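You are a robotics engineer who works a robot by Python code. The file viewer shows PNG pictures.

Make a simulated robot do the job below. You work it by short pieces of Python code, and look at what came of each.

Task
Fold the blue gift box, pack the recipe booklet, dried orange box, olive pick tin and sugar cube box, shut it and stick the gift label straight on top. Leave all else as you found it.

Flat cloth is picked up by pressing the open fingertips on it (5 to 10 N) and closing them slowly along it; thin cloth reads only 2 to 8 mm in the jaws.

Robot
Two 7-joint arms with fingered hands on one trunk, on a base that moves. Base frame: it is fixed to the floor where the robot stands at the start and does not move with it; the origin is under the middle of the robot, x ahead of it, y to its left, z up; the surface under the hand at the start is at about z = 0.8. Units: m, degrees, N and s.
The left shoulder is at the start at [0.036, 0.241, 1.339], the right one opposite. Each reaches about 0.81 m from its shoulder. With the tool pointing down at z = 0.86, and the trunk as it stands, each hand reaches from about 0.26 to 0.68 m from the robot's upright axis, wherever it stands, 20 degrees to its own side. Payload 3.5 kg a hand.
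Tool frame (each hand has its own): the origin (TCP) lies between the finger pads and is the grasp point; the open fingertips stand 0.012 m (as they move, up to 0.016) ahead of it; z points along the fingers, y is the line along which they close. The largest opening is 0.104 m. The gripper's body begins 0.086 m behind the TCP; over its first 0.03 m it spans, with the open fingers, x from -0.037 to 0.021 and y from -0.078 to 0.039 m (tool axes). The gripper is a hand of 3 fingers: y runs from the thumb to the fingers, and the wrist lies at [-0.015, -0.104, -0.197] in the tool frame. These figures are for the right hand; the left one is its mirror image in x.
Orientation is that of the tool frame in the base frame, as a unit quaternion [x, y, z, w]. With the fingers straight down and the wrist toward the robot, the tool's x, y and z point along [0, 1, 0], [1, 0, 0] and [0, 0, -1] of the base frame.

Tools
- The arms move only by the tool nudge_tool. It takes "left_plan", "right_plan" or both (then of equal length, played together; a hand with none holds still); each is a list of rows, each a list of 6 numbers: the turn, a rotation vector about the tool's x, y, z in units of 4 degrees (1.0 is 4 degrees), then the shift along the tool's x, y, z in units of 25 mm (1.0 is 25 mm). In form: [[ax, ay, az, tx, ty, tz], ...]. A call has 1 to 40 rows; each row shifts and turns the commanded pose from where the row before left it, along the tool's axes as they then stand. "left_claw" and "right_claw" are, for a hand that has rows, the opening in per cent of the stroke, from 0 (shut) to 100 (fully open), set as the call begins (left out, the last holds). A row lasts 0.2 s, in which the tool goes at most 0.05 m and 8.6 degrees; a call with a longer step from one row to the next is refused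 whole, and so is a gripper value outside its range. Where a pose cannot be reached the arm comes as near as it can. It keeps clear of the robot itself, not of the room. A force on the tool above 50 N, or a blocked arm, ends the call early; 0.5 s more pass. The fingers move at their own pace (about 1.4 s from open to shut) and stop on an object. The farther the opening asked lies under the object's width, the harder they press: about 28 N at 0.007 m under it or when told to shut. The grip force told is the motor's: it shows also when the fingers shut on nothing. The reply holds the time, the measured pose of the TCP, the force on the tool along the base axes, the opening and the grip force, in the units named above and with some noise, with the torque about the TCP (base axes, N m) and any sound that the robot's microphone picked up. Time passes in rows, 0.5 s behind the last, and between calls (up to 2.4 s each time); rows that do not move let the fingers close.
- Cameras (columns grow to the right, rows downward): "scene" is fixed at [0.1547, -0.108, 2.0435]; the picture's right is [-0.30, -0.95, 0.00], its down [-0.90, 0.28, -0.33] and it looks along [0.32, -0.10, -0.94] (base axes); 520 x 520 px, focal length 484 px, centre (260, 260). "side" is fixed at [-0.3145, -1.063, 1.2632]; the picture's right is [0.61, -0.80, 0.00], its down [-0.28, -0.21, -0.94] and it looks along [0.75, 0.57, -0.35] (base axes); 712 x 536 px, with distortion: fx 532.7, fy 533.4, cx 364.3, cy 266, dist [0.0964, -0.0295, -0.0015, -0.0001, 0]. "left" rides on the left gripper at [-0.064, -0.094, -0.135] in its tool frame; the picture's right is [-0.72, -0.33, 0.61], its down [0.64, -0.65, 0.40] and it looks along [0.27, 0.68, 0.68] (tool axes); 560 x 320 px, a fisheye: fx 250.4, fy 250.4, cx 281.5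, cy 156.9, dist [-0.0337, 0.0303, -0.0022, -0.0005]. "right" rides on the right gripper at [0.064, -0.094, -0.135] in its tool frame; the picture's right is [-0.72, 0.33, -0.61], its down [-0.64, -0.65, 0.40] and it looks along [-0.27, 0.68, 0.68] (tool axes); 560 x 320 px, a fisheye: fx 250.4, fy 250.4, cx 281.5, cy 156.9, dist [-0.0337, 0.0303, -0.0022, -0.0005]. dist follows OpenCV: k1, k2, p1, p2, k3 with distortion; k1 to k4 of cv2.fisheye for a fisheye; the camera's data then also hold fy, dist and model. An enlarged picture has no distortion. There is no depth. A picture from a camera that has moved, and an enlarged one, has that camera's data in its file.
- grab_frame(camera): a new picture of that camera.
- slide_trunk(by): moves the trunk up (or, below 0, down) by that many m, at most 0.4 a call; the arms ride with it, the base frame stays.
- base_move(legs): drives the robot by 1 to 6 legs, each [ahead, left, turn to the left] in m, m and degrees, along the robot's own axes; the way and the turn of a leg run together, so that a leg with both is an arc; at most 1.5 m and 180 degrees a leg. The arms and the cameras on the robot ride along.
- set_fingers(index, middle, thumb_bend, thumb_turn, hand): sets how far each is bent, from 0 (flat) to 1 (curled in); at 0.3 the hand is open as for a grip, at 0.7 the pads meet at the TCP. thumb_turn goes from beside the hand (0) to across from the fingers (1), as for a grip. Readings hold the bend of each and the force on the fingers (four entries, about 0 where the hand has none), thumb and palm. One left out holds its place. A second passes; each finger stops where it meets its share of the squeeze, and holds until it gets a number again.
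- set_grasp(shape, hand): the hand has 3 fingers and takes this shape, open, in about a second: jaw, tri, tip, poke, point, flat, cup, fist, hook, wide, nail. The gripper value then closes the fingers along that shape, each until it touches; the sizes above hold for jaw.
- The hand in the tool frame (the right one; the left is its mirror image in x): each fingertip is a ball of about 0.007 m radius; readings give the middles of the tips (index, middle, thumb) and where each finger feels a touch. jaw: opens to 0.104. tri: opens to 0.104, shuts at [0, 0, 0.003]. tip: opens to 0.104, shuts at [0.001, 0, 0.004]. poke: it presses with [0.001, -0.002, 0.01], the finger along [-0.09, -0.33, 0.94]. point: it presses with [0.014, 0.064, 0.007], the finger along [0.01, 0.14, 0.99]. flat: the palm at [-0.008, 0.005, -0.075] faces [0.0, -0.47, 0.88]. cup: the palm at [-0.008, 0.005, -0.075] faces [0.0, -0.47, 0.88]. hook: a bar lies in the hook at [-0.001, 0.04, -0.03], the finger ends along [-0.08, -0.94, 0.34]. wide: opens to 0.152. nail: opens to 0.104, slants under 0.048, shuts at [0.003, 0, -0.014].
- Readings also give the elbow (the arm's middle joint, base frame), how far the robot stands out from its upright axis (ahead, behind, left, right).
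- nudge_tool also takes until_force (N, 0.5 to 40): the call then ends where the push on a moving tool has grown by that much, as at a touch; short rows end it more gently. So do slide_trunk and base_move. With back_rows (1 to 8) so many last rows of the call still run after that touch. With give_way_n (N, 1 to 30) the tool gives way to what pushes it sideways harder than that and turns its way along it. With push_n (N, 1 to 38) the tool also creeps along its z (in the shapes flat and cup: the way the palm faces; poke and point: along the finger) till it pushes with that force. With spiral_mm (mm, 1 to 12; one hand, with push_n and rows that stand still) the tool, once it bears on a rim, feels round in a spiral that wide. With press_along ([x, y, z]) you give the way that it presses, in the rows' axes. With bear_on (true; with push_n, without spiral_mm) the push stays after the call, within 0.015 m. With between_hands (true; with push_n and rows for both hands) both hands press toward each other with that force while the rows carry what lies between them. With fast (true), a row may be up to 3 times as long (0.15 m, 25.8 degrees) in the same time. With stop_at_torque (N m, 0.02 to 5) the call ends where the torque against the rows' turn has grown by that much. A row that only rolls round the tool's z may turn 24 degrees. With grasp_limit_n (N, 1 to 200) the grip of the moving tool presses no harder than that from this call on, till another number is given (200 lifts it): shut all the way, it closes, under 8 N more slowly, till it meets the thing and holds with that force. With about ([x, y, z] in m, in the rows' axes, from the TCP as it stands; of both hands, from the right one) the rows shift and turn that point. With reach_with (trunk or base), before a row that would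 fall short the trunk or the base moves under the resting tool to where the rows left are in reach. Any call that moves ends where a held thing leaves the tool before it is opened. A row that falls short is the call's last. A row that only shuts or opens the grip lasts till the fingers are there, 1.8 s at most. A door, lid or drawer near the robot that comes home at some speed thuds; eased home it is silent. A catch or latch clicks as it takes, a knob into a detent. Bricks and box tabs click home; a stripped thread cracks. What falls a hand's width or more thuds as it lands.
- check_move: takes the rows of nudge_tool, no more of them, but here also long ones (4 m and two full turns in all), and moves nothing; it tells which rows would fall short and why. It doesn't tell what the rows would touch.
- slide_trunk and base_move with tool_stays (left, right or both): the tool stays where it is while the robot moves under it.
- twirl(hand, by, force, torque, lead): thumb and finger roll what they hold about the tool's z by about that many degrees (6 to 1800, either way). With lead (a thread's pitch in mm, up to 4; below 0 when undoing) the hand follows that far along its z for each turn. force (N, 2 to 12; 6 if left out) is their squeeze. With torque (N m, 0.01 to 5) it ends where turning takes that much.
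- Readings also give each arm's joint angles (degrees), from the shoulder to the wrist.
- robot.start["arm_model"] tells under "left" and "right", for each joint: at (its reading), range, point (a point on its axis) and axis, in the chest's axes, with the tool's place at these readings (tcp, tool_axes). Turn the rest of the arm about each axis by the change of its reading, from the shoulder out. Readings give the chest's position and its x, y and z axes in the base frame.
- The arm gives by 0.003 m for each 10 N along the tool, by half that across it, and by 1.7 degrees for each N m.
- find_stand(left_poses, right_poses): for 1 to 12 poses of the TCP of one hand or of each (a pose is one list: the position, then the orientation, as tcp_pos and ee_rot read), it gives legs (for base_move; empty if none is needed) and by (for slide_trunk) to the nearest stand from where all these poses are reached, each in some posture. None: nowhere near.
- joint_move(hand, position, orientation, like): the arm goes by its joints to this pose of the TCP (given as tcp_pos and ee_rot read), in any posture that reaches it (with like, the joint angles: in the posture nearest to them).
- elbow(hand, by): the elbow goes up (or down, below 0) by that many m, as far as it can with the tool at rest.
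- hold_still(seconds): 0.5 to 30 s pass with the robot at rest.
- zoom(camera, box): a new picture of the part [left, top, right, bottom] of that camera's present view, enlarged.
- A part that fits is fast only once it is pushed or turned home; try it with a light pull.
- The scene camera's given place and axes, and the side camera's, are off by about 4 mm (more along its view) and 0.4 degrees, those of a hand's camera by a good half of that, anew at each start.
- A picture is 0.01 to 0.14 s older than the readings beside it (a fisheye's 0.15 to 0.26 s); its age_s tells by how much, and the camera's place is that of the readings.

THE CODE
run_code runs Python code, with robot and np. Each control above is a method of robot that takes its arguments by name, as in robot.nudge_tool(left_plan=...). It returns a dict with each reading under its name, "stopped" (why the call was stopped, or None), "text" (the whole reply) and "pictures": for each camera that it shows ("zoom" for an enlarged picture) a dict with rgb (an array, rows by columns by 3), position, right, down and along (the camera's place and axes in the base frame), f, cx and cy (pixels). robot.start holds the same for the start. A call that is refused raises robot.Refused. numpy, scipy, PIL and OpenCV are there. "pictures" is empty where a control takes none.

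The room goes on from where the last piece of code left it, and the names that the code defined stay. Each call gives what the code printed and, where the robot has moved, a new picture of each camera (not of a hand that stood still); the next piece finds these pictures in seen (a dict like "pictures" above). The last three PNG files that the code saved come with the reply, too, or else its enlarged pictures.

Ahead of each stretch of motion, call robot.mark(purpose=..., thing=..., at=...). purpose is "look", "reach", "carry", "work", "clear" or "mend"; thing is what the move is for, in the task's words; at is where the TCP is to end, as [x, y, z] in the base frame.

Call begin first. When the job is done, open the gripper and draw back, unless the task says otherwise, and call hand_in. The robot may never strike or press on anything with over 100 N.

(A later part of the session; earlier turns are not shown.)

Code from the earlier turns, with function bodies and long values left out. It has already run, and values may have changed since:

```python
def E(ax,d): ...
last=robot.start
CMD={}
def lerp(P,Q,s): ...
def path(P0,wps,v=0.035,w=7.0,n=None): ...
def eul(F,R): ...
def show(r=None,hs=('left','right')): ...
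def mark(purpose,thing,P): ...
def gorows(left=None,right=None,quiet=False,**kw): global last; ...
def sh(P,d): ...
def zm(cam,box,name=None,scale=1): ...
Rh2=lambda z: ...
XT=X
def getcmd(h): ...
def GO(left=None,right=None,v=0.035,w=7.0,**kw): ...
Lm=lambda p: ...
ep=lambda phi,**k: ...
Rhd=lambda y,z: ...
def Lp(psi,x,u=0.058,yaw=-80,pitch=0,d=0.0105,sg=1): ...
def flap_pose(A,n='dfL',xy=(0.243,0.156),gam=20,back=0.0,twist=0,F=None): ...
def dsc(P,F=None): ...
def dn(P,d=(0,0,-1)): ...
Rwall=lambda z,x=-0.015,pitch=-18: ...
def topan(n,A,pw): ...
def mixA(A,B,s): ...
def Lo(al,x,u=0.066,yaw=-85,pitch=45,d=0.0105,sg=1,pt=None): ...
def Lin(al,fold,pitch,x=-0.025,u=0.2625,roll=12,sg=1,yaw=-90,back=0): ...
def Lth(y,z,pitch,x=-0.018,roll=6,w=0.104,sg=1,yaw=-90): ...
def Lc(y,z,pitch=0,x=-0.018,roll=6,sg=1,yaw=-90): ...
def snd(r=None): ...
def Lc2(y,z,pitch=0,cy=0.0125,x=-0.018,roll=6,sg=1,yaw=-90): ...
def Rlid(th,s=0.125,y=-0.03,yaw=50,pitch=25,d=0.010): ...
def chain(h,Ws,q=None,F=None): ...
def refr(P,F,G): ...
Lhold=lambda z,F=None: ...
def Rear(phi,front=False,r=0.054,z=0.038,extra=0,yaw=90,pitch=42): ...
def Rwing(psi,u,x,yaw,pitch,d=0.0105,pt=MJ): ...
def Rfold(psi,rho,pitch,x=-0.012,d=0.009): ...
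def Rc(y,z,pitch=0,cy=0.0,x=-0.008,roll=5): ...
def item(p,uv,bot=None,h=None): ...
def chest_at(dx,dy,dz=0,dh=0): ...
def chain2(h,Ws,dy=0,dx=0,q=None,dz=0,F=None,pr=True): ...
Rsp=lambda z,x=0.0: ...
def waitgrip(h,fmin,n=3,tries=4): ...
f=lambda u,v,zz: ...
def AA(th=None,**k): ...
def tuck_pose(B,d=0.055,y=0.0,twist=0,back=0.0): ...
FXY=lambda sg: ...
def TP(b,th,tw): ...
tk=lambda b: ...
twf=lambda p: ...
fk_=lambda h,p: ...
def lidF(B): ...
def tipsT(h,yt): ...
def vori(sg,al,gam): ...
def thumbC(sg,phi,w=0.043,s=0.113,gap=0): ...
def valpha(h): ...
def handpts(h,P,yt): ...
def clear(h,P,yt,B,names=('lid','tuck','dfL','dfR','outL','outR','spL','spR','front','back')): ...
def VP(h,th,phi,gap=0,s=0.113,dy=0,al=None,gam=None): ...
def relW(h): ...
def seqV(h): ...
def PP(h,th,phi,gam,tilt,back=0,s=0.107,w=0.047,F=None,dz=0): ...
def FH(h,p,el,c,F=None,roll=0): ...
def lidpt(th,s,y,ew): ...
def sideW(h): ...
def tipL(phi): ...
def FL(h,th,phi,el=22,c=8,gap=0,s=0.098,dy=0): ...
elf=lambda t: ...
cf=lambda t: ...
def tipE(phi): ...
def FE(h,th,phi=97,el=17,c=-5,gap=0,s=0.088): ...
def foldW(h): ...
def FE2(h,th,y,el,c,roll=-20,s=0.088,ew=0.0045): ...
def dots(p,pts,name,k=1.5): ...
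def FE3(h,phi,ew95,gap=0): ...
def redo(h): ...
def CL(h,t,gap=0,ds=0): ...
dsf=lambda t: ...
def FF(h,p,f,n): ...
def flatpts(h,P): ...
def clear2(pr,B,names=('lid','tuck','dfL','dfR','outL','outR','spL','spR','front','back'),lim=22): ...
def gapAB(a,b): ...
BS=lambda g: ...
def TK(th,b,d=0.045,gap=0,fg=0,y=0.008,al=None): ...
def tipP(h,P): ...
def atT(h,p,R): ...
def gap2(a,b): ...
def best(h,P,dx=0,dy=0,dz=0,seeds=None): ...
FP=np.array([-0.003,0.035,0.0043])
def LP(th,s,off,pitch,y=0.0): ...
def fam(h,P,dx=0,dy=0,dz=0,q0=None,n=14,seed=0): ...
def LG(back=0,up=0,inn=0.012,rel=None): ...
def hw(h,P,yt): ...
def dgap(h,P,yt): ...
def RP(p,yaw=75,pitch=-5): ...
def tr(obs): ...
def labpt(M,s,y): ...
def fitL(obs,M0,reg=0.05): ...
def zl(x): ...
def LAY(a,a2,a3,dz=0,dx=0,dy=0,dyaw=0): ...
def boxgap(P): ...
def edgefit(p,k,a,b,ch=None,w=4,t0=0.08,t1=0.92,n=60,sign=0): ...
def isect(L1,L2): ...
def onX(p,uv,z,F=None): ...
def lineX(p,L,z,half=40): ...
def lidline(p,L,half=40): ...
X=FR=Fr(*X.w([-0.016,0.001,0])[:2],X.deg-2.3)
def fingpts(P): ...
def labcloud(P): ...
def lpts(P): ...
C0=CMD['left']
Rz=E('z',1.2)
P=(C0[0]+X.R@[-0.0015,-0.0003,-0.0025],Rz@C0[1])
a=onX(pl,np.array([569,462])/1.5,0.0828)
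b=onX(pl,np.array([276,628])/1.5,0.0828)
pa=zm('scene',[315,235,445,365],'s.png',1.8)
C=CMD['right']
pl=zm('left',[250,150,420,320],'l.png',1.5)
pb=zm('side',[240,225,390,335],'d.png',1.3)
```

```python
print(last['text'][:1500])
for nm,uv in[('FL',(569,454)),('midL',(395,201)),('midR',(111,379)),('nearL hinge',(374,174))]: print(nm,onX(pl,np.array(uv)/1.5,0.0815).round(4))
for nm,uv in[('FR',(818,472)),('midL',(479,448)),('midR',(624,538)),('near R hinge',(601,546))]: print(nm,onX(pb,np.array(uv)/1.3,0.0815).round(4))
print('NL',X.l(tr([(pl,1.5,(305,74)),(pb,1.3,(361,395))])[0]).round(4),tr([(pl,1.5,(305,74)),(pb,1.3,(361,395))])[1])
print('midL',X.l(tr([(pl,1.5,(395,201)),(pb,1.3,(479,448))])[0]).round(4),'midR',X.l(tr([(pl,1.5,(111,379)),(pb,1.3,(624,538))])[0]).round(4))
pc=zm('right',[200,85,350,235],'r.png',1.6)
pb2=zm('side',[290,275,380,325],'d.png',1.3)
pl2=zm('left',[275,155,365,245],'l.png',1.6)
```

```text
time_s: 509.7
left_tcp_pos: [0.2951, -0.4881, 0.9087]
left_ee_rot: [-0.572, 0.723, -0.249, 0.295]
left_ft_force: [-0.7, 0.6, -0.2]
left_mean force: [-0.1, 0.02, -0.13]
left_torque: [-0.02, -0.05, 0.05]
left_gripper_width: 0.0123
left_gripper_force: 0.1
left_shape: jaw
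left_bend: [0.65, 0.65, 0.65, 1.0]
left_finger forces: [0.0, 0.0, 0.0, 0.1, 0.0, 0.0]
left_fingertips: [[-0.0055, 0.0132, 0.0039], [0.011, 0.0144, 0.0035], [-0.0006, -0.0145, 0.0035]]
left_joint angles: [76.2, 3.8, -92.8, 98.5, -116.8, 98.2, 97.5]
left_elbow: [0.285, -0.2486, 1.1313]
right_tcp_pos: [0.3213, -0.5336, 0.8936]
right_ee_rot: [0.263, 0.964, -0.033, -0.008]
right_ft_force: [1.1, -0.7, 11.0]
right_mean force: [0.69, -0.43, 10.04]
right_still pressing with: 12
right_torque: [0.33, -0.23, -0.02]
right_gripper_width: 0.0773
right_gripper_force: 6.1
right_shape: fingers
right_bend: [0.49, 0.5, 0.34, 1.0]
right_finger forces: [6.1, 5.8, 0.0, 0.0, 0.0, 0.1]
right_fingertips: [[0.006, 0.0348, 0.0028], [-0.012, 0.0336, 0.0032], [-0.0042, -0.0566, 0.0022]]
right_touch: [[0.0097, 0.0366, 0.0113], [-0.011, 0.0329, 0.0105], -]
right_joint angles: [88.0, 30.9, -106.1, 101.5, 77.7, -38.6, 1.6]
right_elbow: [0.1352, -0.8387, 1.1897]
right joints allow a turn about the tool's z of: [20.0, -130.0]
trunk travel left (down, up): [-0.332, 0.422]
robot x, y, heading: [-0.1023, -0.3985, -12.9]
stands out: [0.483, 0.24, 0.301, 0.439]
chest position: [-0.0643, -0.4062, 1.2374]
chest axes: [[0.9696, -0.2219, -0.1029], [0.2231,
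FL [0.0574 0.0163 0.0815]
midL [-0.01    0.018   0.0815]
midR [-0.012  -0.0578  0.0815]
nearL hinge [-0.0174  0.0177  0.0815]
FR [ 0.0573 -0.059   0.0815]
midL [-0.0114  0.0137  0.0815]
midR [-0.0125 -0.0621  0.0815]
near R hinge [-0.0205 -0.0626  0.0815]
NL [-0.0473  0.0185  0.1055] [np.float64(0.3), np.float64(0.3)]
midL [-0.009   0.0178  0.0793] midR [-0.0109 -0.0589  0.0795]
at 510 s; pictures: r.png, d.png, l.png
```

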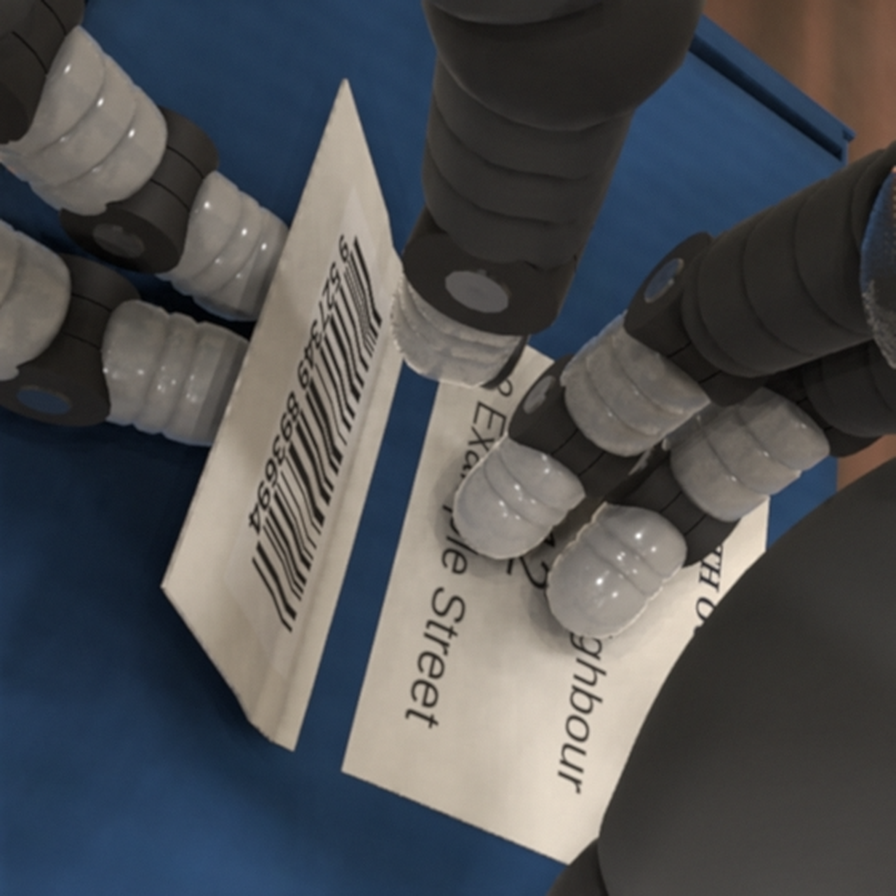

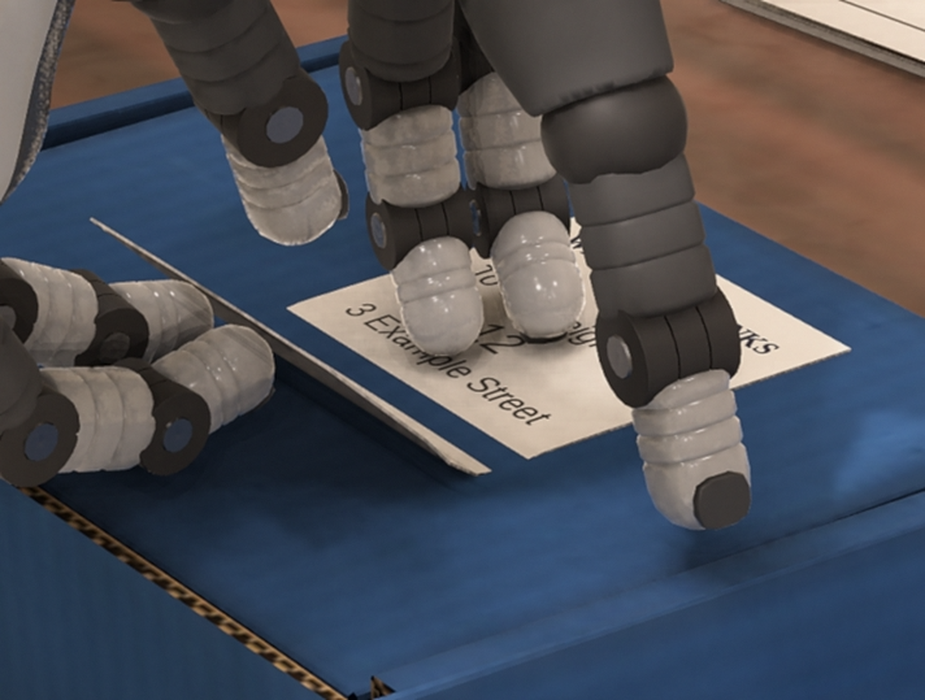

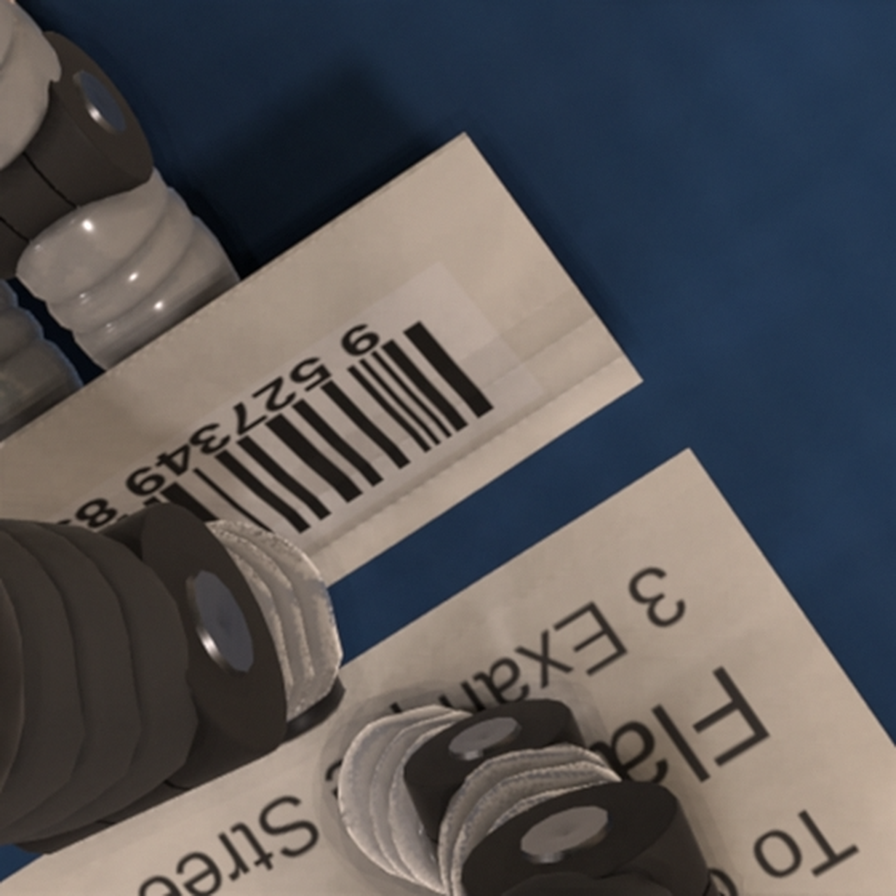

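```python
C0=CMD['left'];W1=sh(C0,X.R@[-0.024,0,0.006])
print([boxgap(lerp(C0,W1,s)) for s in(0,0.3,0.6,1)])
mark('clear','gift label',W1)
r=GO(left=[W1],v=0.004,until_force=4);snd();show(hs=('right',))
pl=zm('left',[250,130,420,300],'l.png',1.5)
pb=zm('side',[240,225,390,335],'d.png',1.3)
```

```text
[[np.float64(4.1), np.float64(3.9)], [np.float64(3.9), np.float64(5.7)], [np.float64(5.0), np.float64(7.8)], [np.float64(8.2), np.float64(11.2)]]
t 511.5 stopped: None []
  l p [-0.0658 -0.0161  0.1141] ypr [177.5 -44.5 -11.6] err [-0.7 -0.1  0.6] F [-0.5 -0.1 -0.7] w 0.0123 g 0.1 ff [0.0, 0.0, 0.1, 0.1, 0.0, 0.1] q [76, 4, -93, 104, -117, 100, 102]
     tips [[-0.073, -0.0096, 0.1029], [-0.0725, -0.0259, 0.1], [-0.0531, -0.0153, 0.1219]] []
{} []
t 511.5 stopped: None []
  r p [-0.0043 -0.0524  0.0936] ypr [75.1 -3.9 -0.1] err [0. 0. 0.] F [ 1.3 -0.2 12. ] w 0.0773 g 5.9 ff [6.1, 5.8, 0.1, 0.0, 0.1, 0.0] q [88, 31, -106, 102, 78, -39, 2]
     tips [[-0.0012, -0.0175, 0.0884], [0.0159, -0.0233, 0.0882], [-0.0148, -0.1082, 0.0953]] [('right_touch', [[0.0097, 0.0372, 0.0112], [-0.012, 0.0331, 0.0107], None])]
at 511 s; pictures: scene, left, side, l.png, d.png
```

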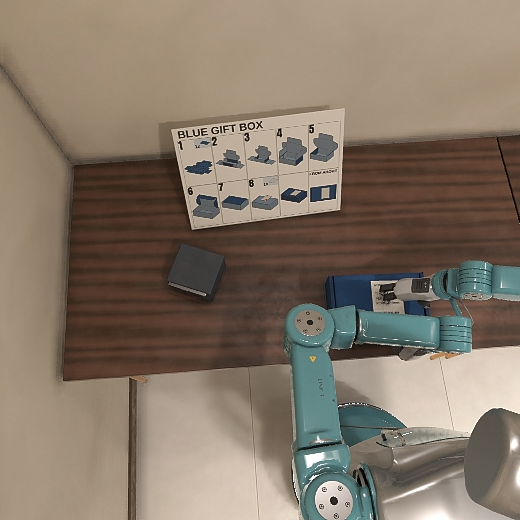

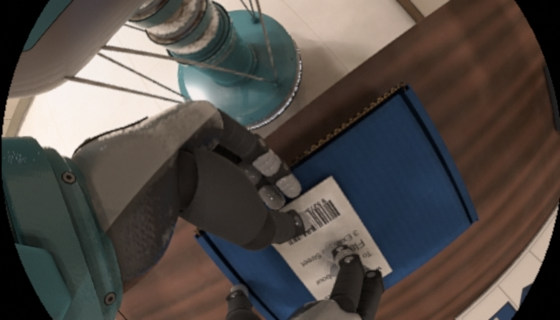

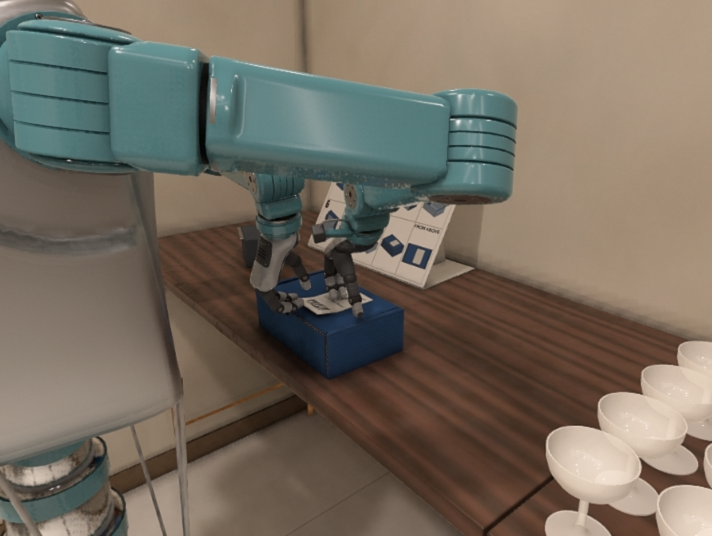

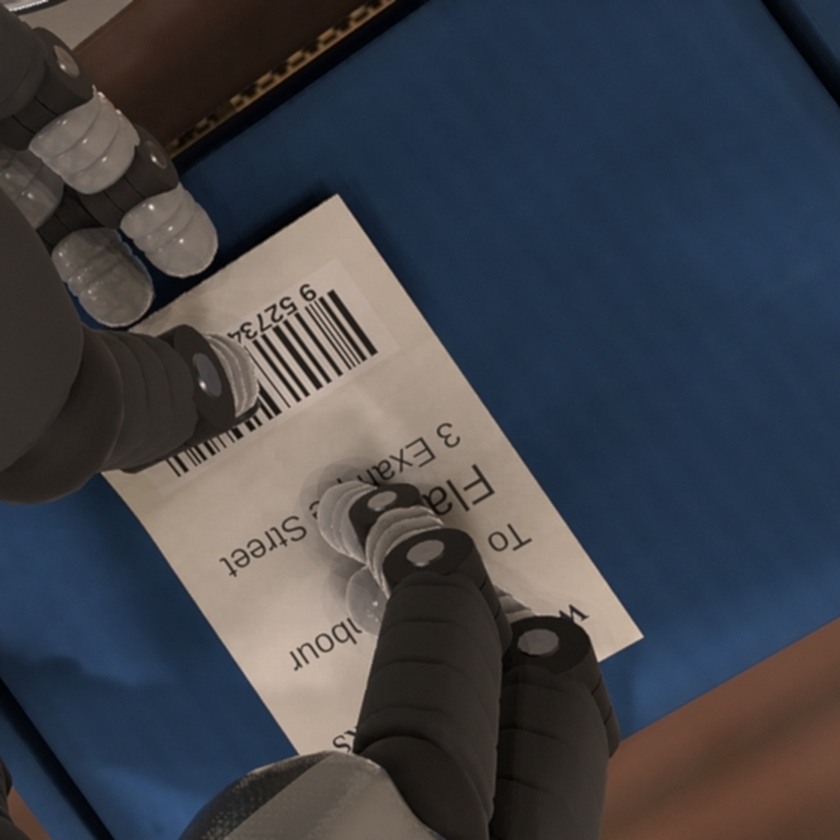

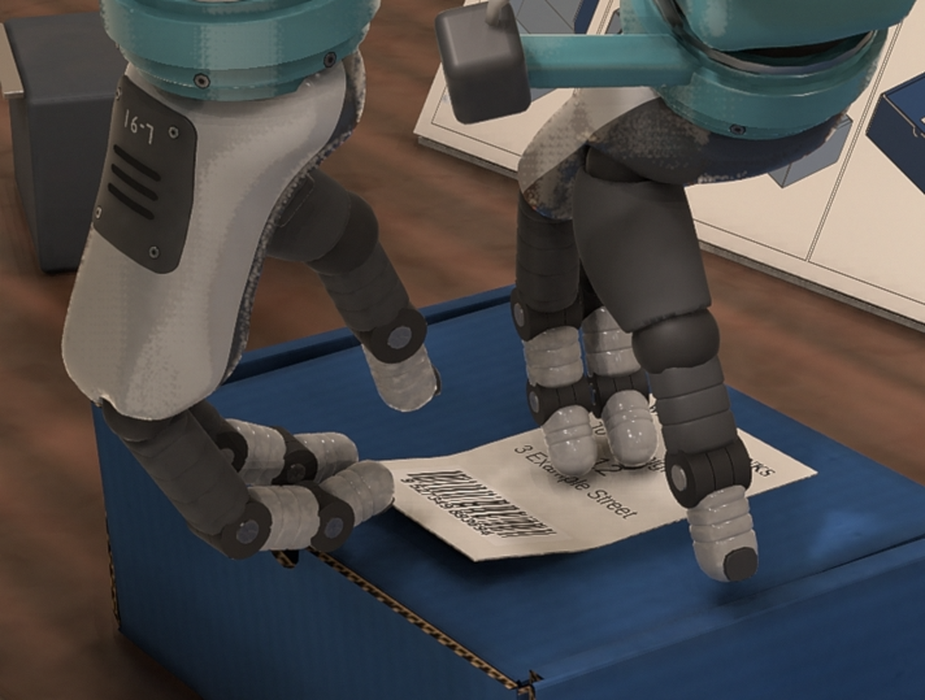

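```python
C0=CMD['left']
Rf=E('z',-25)@C0[1]
W2=(X.w([-0.072,0.015,0.145]),lerp(C0,(C0[0],Rf),0.15)[1]);W3=(X.w([-0.045,0.225,0.18]),Rf)
LW=[(sh(C0,X.R@[-0.005,0.003,0.014]),0.012),(W2,0.025),W3]
Ps=path(C0,LW,0.035,6);chain('left',Ps[1::2],F=XT);print([min(boxgap(P)) for P in Ps])
mark('clear','gift label',W3)
r=GO(left=LW,v=0.035,w=6);snd();show(hs=('right',))
pa=zm('scene',[315,235,445,365],'s.png',1.8)
```

```text
[0.006 0.137 0.136] [  78.    7.  -91.  110. -114.  103.  102.] 0.0 0.0 [[-0.03, 0.37, 0.34], [-0.06, 0.09, 0.35]]
[0.013 0.195 0.152] [  80.   20.  -90.  121. -113.  102.   94.] 0.0 0.0 [[-0.03, 0.43, 0.36], [-0.06, 0.15, 0.36]]
[0.024 0.261 0.163] [  82.   35.  -90.  129. -112.   98.   80.] 0.0 0.0 [[-0.06, 0.51, 0.37], [-0.05, 0.23, 0.37]]
[0.035 0.326 0.174] [  84.   51.  -89.  133. -112.   93.   63.] 0.0 0.0 [[-0.11, 0.57, 0.39], [-0.04, 0.3, 0.38]]
[np.float64(19.4), np.float64(31.7), np.float64(42.0), np.float64(47.1), np.float64(52.2), np.float64(57.3), np.float64(71.2), np.float64(95.3), np.float64(123.7)]
t 513.7 stopped: None []
  l p [-0.0456  0.2273  0.1839] ypr [153.1 -44.7 -11.4] err [-0.6  2.3  3.9] F [0.5 0.2 0.5] w 0.0123 g 0.0 ff [0.1, 0.0, 0.0, 0.1, 0.1, 0.1] q [90, 60, -93, 134, -109, 88, 53]
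     tips [[-0.0495, 0.2362, 0.1727], [-0.0558, 0.2211, 0.1698], [-0.0338, 0.2227, 0.1917]] []
{} []
t 513.7 stopped: None []
  r p [-0.0044 -0.0524  0.0936] ypr [75.1 -3.9 -0.1] err [-0.1 -0.   0. ] F [ 0.6  0.9 11.6] w 0.0773 g 6.1 ff [5.7, 6.1, 0.1, 0.1, 0.0, 0.1] q [88, 31, -106, 102, 78, -39, 2]
     tips [[-0.0013, -0.0175, 0.0884], [0.0158, -0.0233, 0.0882], [-0.0149, -0.1082, 0.0953]] [('right_touch', [[0.0097, 0.0369, 0.0107], [-0.0119, 0.0328, 0.0111], None])]
at 514 s; pictures: scene, left, side, s.png
```

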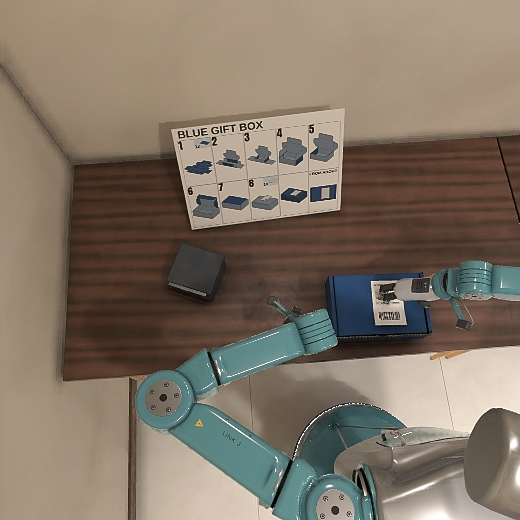

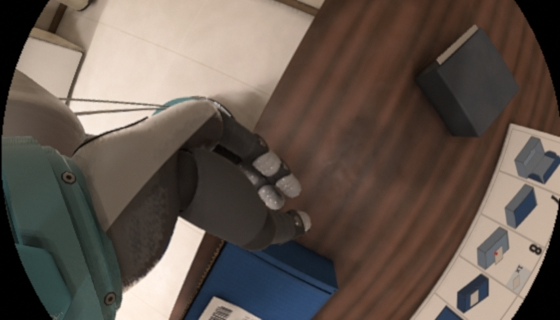

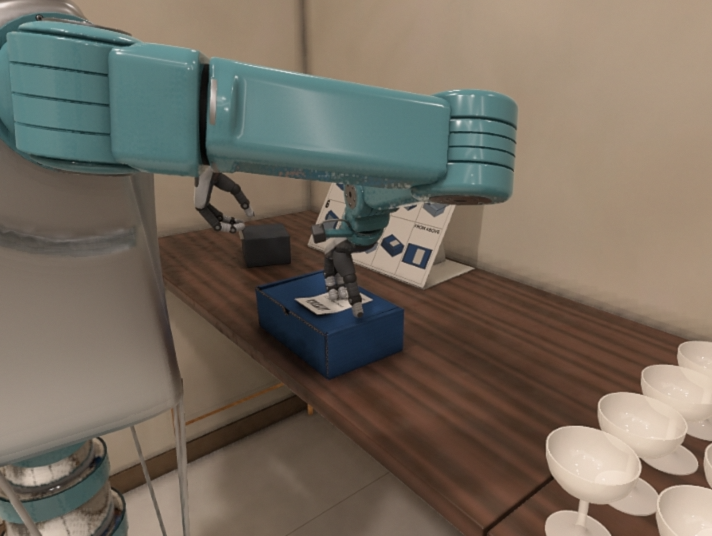

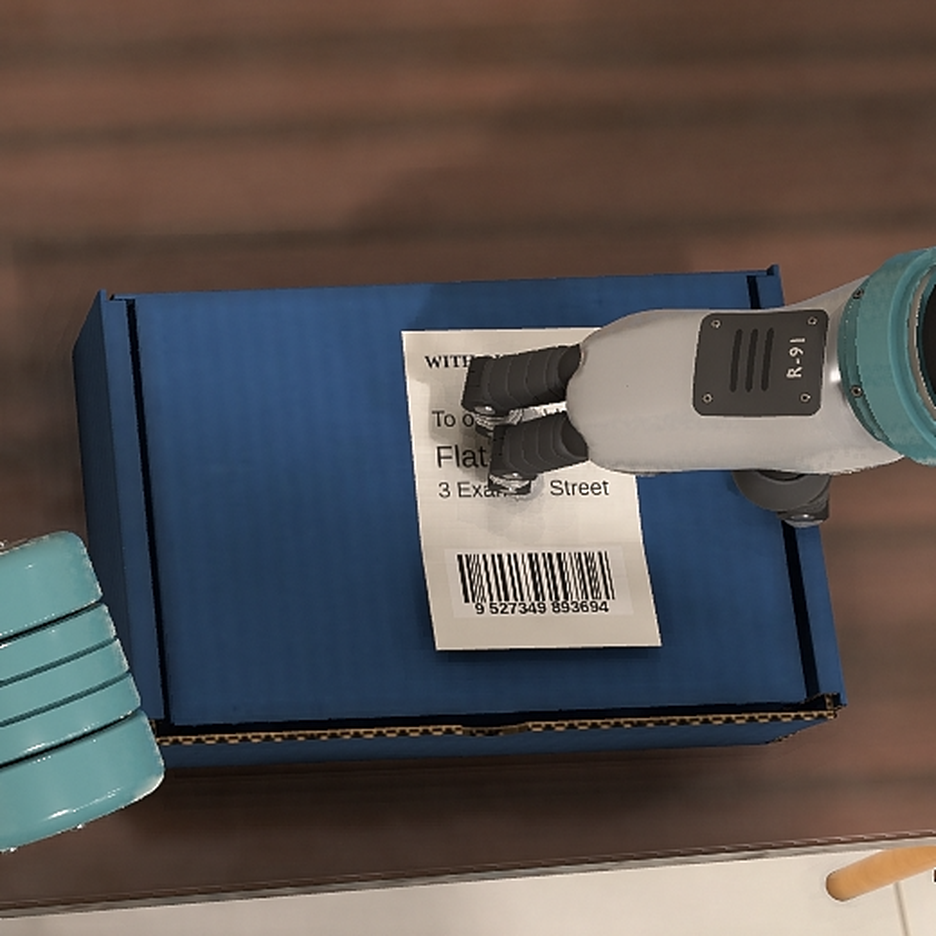

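```python
C=CMD['right']=getcmd('right');t0=X.l(C[0]+C[1]@FP);print(t0,eul(X,C[1]))
P=RP([-0.039,t0[1]-0.001,t0[2]+0.001],pitch=-7.5)
mark('work','gift label',P)
gorows(right=[lerp(C,P,s) for s in np.linspace(0,1,9)[1:]],push_n=6);CMD['right']=getcmd('right')
gorows(right=[CMD['right']]*6,push_n=12);snd();CMD['right']=getcmd('right')
pb=zm('side',[240,245,410,365],'d.png',1.3)
pa=zm('scene',[315,235,445,365],'s.png',1.8)
```

```text
[ 0.00713175 -0.02117672  0.08008132] [75. -5. -0.]
t 515.7 stopped: None []
  r p [-0.0485 -0.0534  0.0949] ypr [75.1 -7.  -0.2] err [0. 0. 0.] F [3.  0.1 4.8] w 0.0774 g 2.2 ff [0.9, 4.0, 0.1, 0.0, 0.0, 0.1] q [88, 32, -107, 111, 68, -44, 14]
     tips [[-0.0453, -0.0189, 0.087], [-0.0284, -0.0233, 0.0874], [-0.0589, -0.109, 0.0996]] [('right_touch', [[0.01, 0.0364, 0.0111], [-0.0112, 0.0338, 0.0114], None])]
t 517.2 stopped: None []
  r p [-0.0503 -0.054   0.0932] ypr [75.3 -6.2 -0. ] err [0. 0. 0.] F [-0.8  1.5 12.1] w 0.077 g 5.3 ff [8.0, 3.5, 0.0, 0.0, 0.0, 0.1] q [88, 32, -107, 111, 68, -43, 14]
     tips [[-0.0464, -0.0208, 0.0854], [-0.0306, -0.024, 0.0863], [-0.0606, -0.1097, 0.0971]] [('right_touch', [[0.0094, 0.0361, 0.0118], [-0.0131, 0.0331, 0.0112], None])]
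{} []
at 517 s; pictures: scene, right, side, d.png, s.png
```

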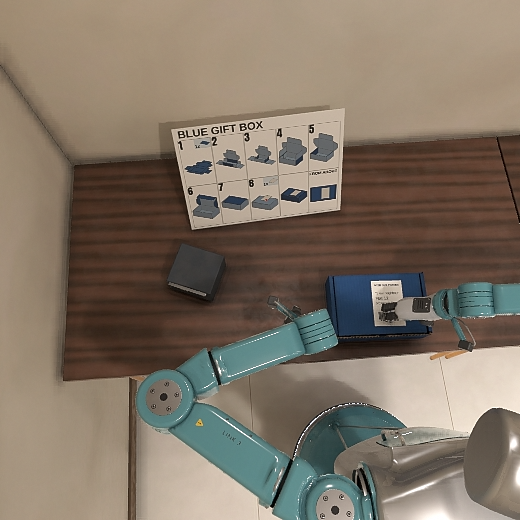

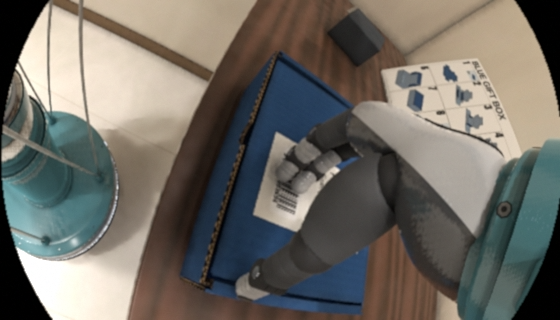

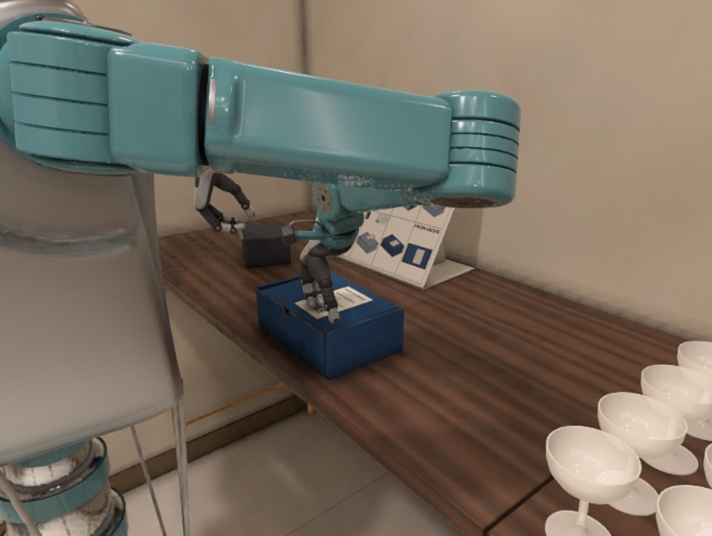

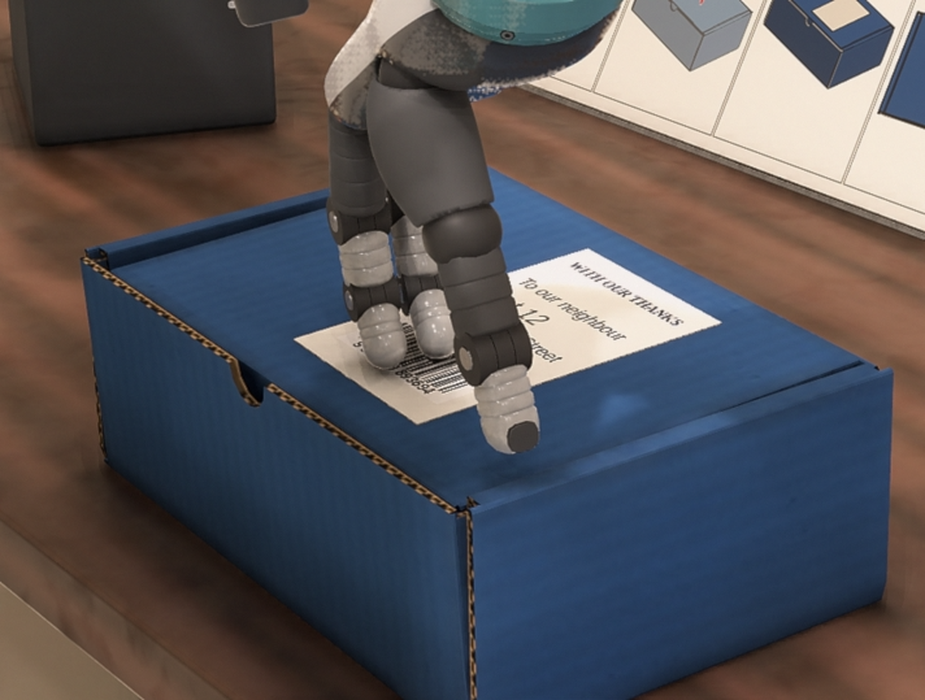

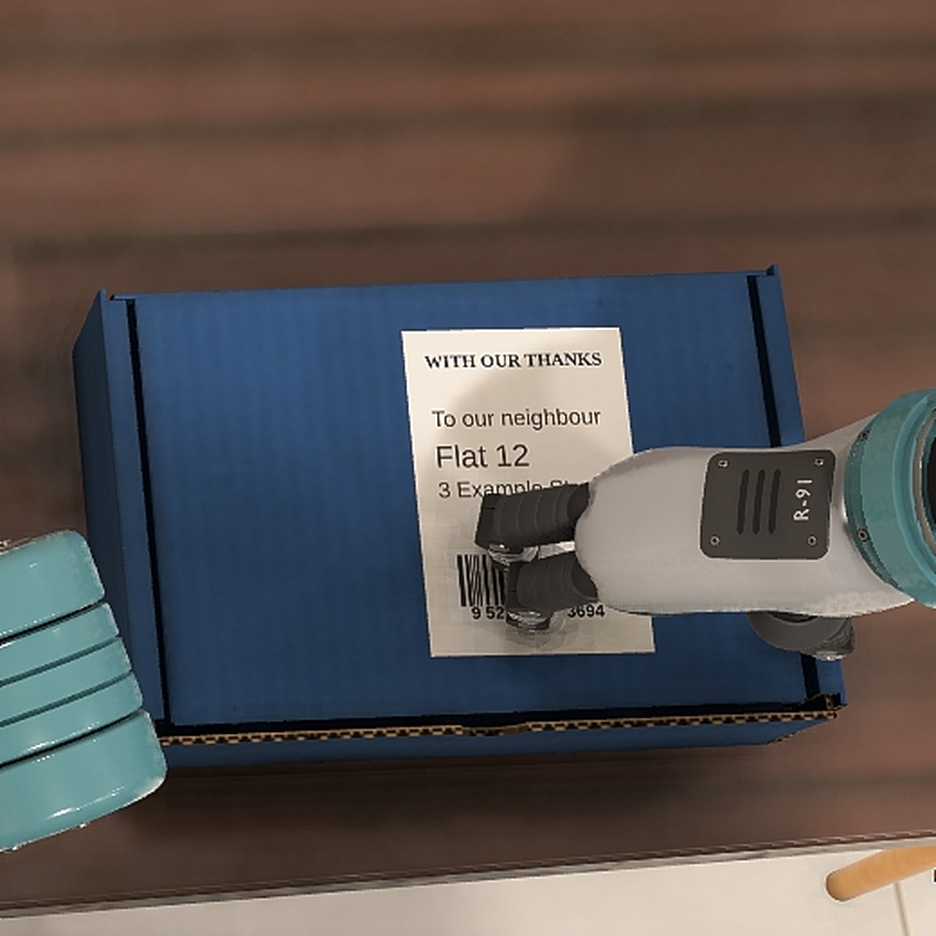

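```python
C=CMD['right'];t0=X.l(C[0]+C[1]@FP);print(t0)
z0=t0[2]+0.0025
def RZ(x,y): return RP([x,y,z0+(x+0.04)*0.032],pitch=-7.5)
Wr=[RZ(-0.039,0.004),RZ(0.038,0.003),RZ(0.038,-0.046),RZ(-0.039,-0.045)]
Rr=[];prev=C
for W_ in Wr: Rr+=path(prev,[W_],0.012,7);prev=W_
print(len(Rr))
mark('work','gift label',Wr[-1])
gorows(right=Rr+[Rr[-1]],push_n=8);snd();CMD['right']=getcmd('right')
pa=zm('scene',[315,235,445,365],'s.png',1.8)
```

```text
[-0.03949195 -0.02275149  0.07981601]
22
t 522.0 stopped: None []
  r p [-0.0481 -0.0749  0.0949] ypr [75.  -6.7 -0.2] err [0. 0. 0.] F [2.7 0.3 6.9] w 0.079 g 3.7 ff [6.1, 0.4, 0.0, 0.0, 0.0, 0.0] q [85, 37, -103, 113, 68, -46, 10]
     tips [[-0.044, -0.0391, 0.0868], [-0.0284, -0.0448, 0.0881], [-0.0587, -0.1305, 0.0994]] [('right_touch', [[0.0091, 0.0397, 0.0117], [-0.0083, 0.0346, 0.012], None])]
{} []
at 522 s; pictures: scene, right, side, s.png
```

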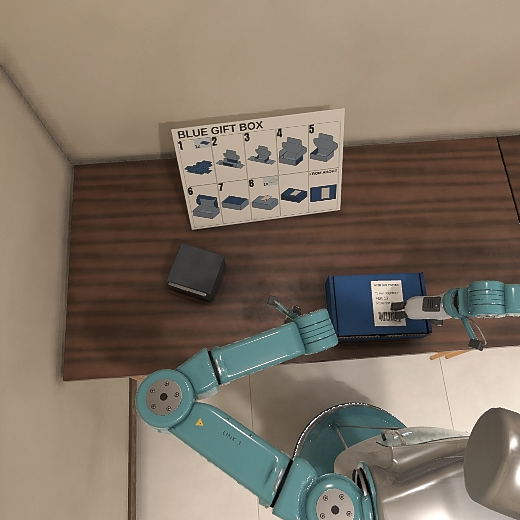

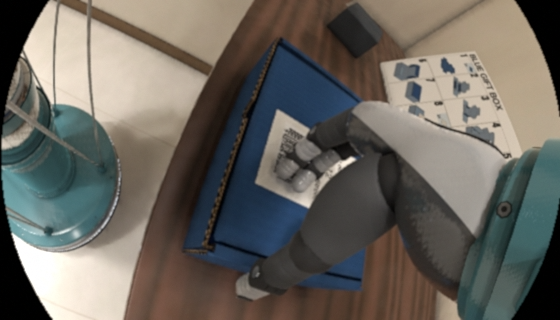

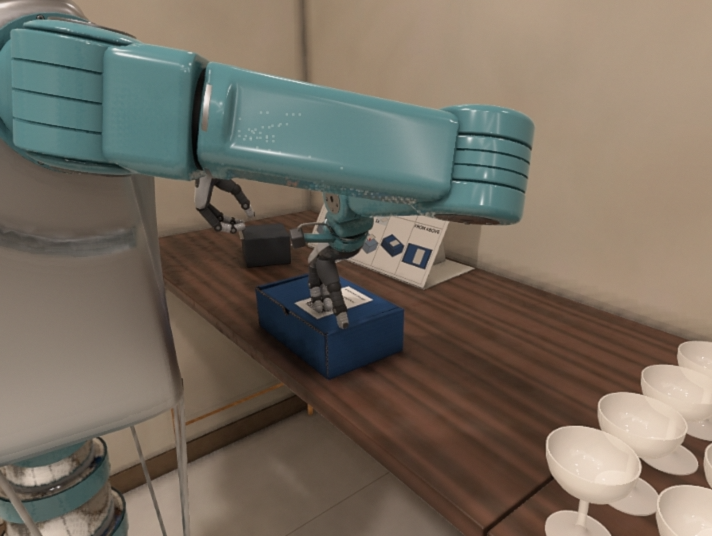

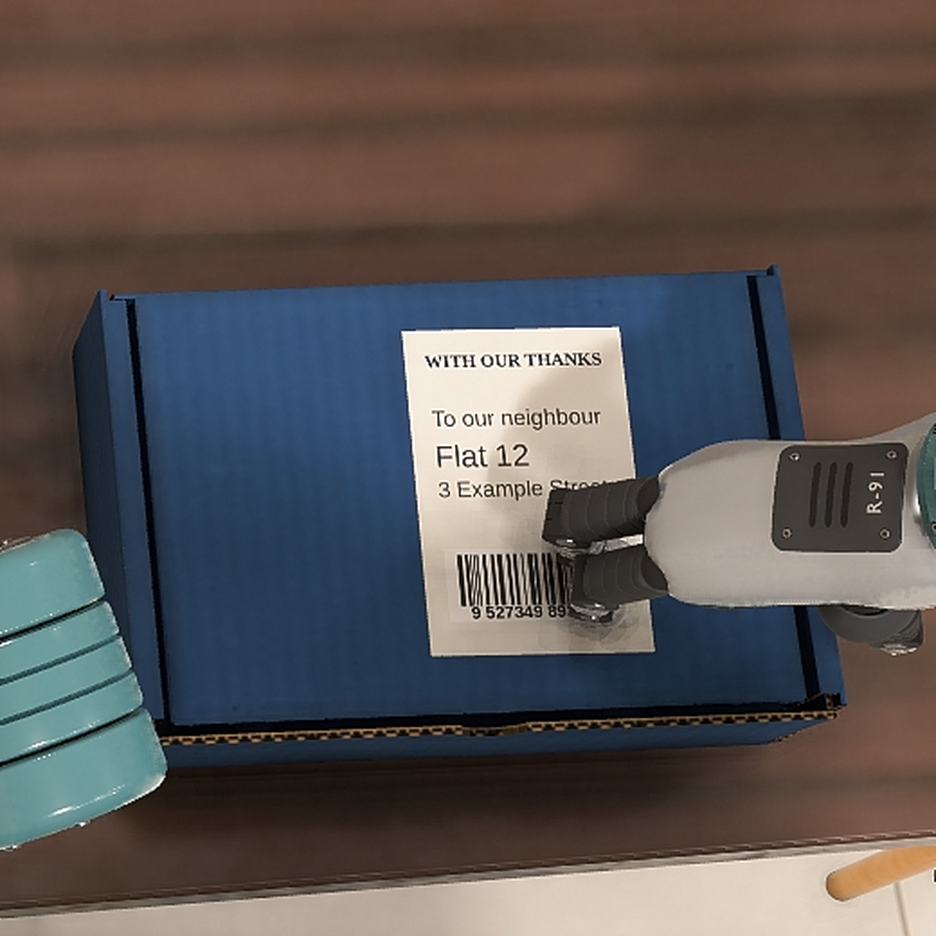

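```python
C=CMD['right'];U=sh(C,X.R@[0,-0.004,0.035])
Rf=(X.w([-0.05,-0.22,0.215]),C[1]);Lf=(X.w([-0.04,0.32,0.205]),E('z',-10)@CMD['left'][1])
chain('right',[U,Rf],F=XT);chain('left',[Lf],F=XT)
mark('clear','blue gift box',Rf)
r=GO(right=[(sh(C,[0,0,0.01]),0.008),U],v=0.02,quiet=True)
r=GO(left=[Lf],right=[Rf],v=0.03,left_claw=100,right_claw=100,hold=2);snd()
pa=zm('scene',[315,235,445,365],'s.png',1.8)
pb=zm('side',[245,255,420,385],'d.png',1.3)
pc=zm('right',[40,0,320,280],'r.png',1.6)
```

```text
[0.023 0.054 0.126] [  89.   38. -102.  116.   73.  -49.   10.] 0.0 0.0 [[-0.06, -0.29, 0.4], [0.01, -0.03, 0.33]]
[ 0.018 -0.085  0.215] [ 97.  66. -93. 124.  97. -59. -16.] 0.0 0.0 [[-0.16, -0.39, 0.44], [0.01, -0.16, 0.42]]
[0.05  0.454 0.205] [  92.   79.  -91.  129. -103.   82.   19.] 0.0 0.0 [[-0.23, 0.65, 0.43], [-0.03, 0.45, 0.41]]
t 525.0 stopped: None []
  l p [-0.0403  0.3226  0.2093] ypr [143.  -44.3 -11.5] err [-0.3  2.6  4.3] F [ 0.6 -0.2 -0.2] w 0.1018 g 0.0 ff [0.0, 0.0, 0.1, 0.0, 0.0, 0.0] q [92, 79, -89, 129, -103, 83, 19]
     tips [[-0.0688, 0.3521, 0.1665], [-0.0769, 0.3375, 0.164], [-0.0039, 0.2962, 0.2498]] []
  r p [-0.049  -0.2197  0.2153] ypr [75.  -7.5  0.1] err [1.  0.3 0.3] F [-0.  -0.3  0.7] w 0.1033 g 0.0 ff [0.0, 0.0, 0.0, 0.0, 0.0, 0.0] q [99, 65, -96, 124, 98, -58, -16]
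     tips [[-0.0399, -0.1628, 0.2044], [-0.0225, -0.1667, 0.2036], [-0.0649, -0.2776, 0.2214]] []
{} []
at 525 s; pictures: scene, right, left, side, s.png, d.png, r.png
```

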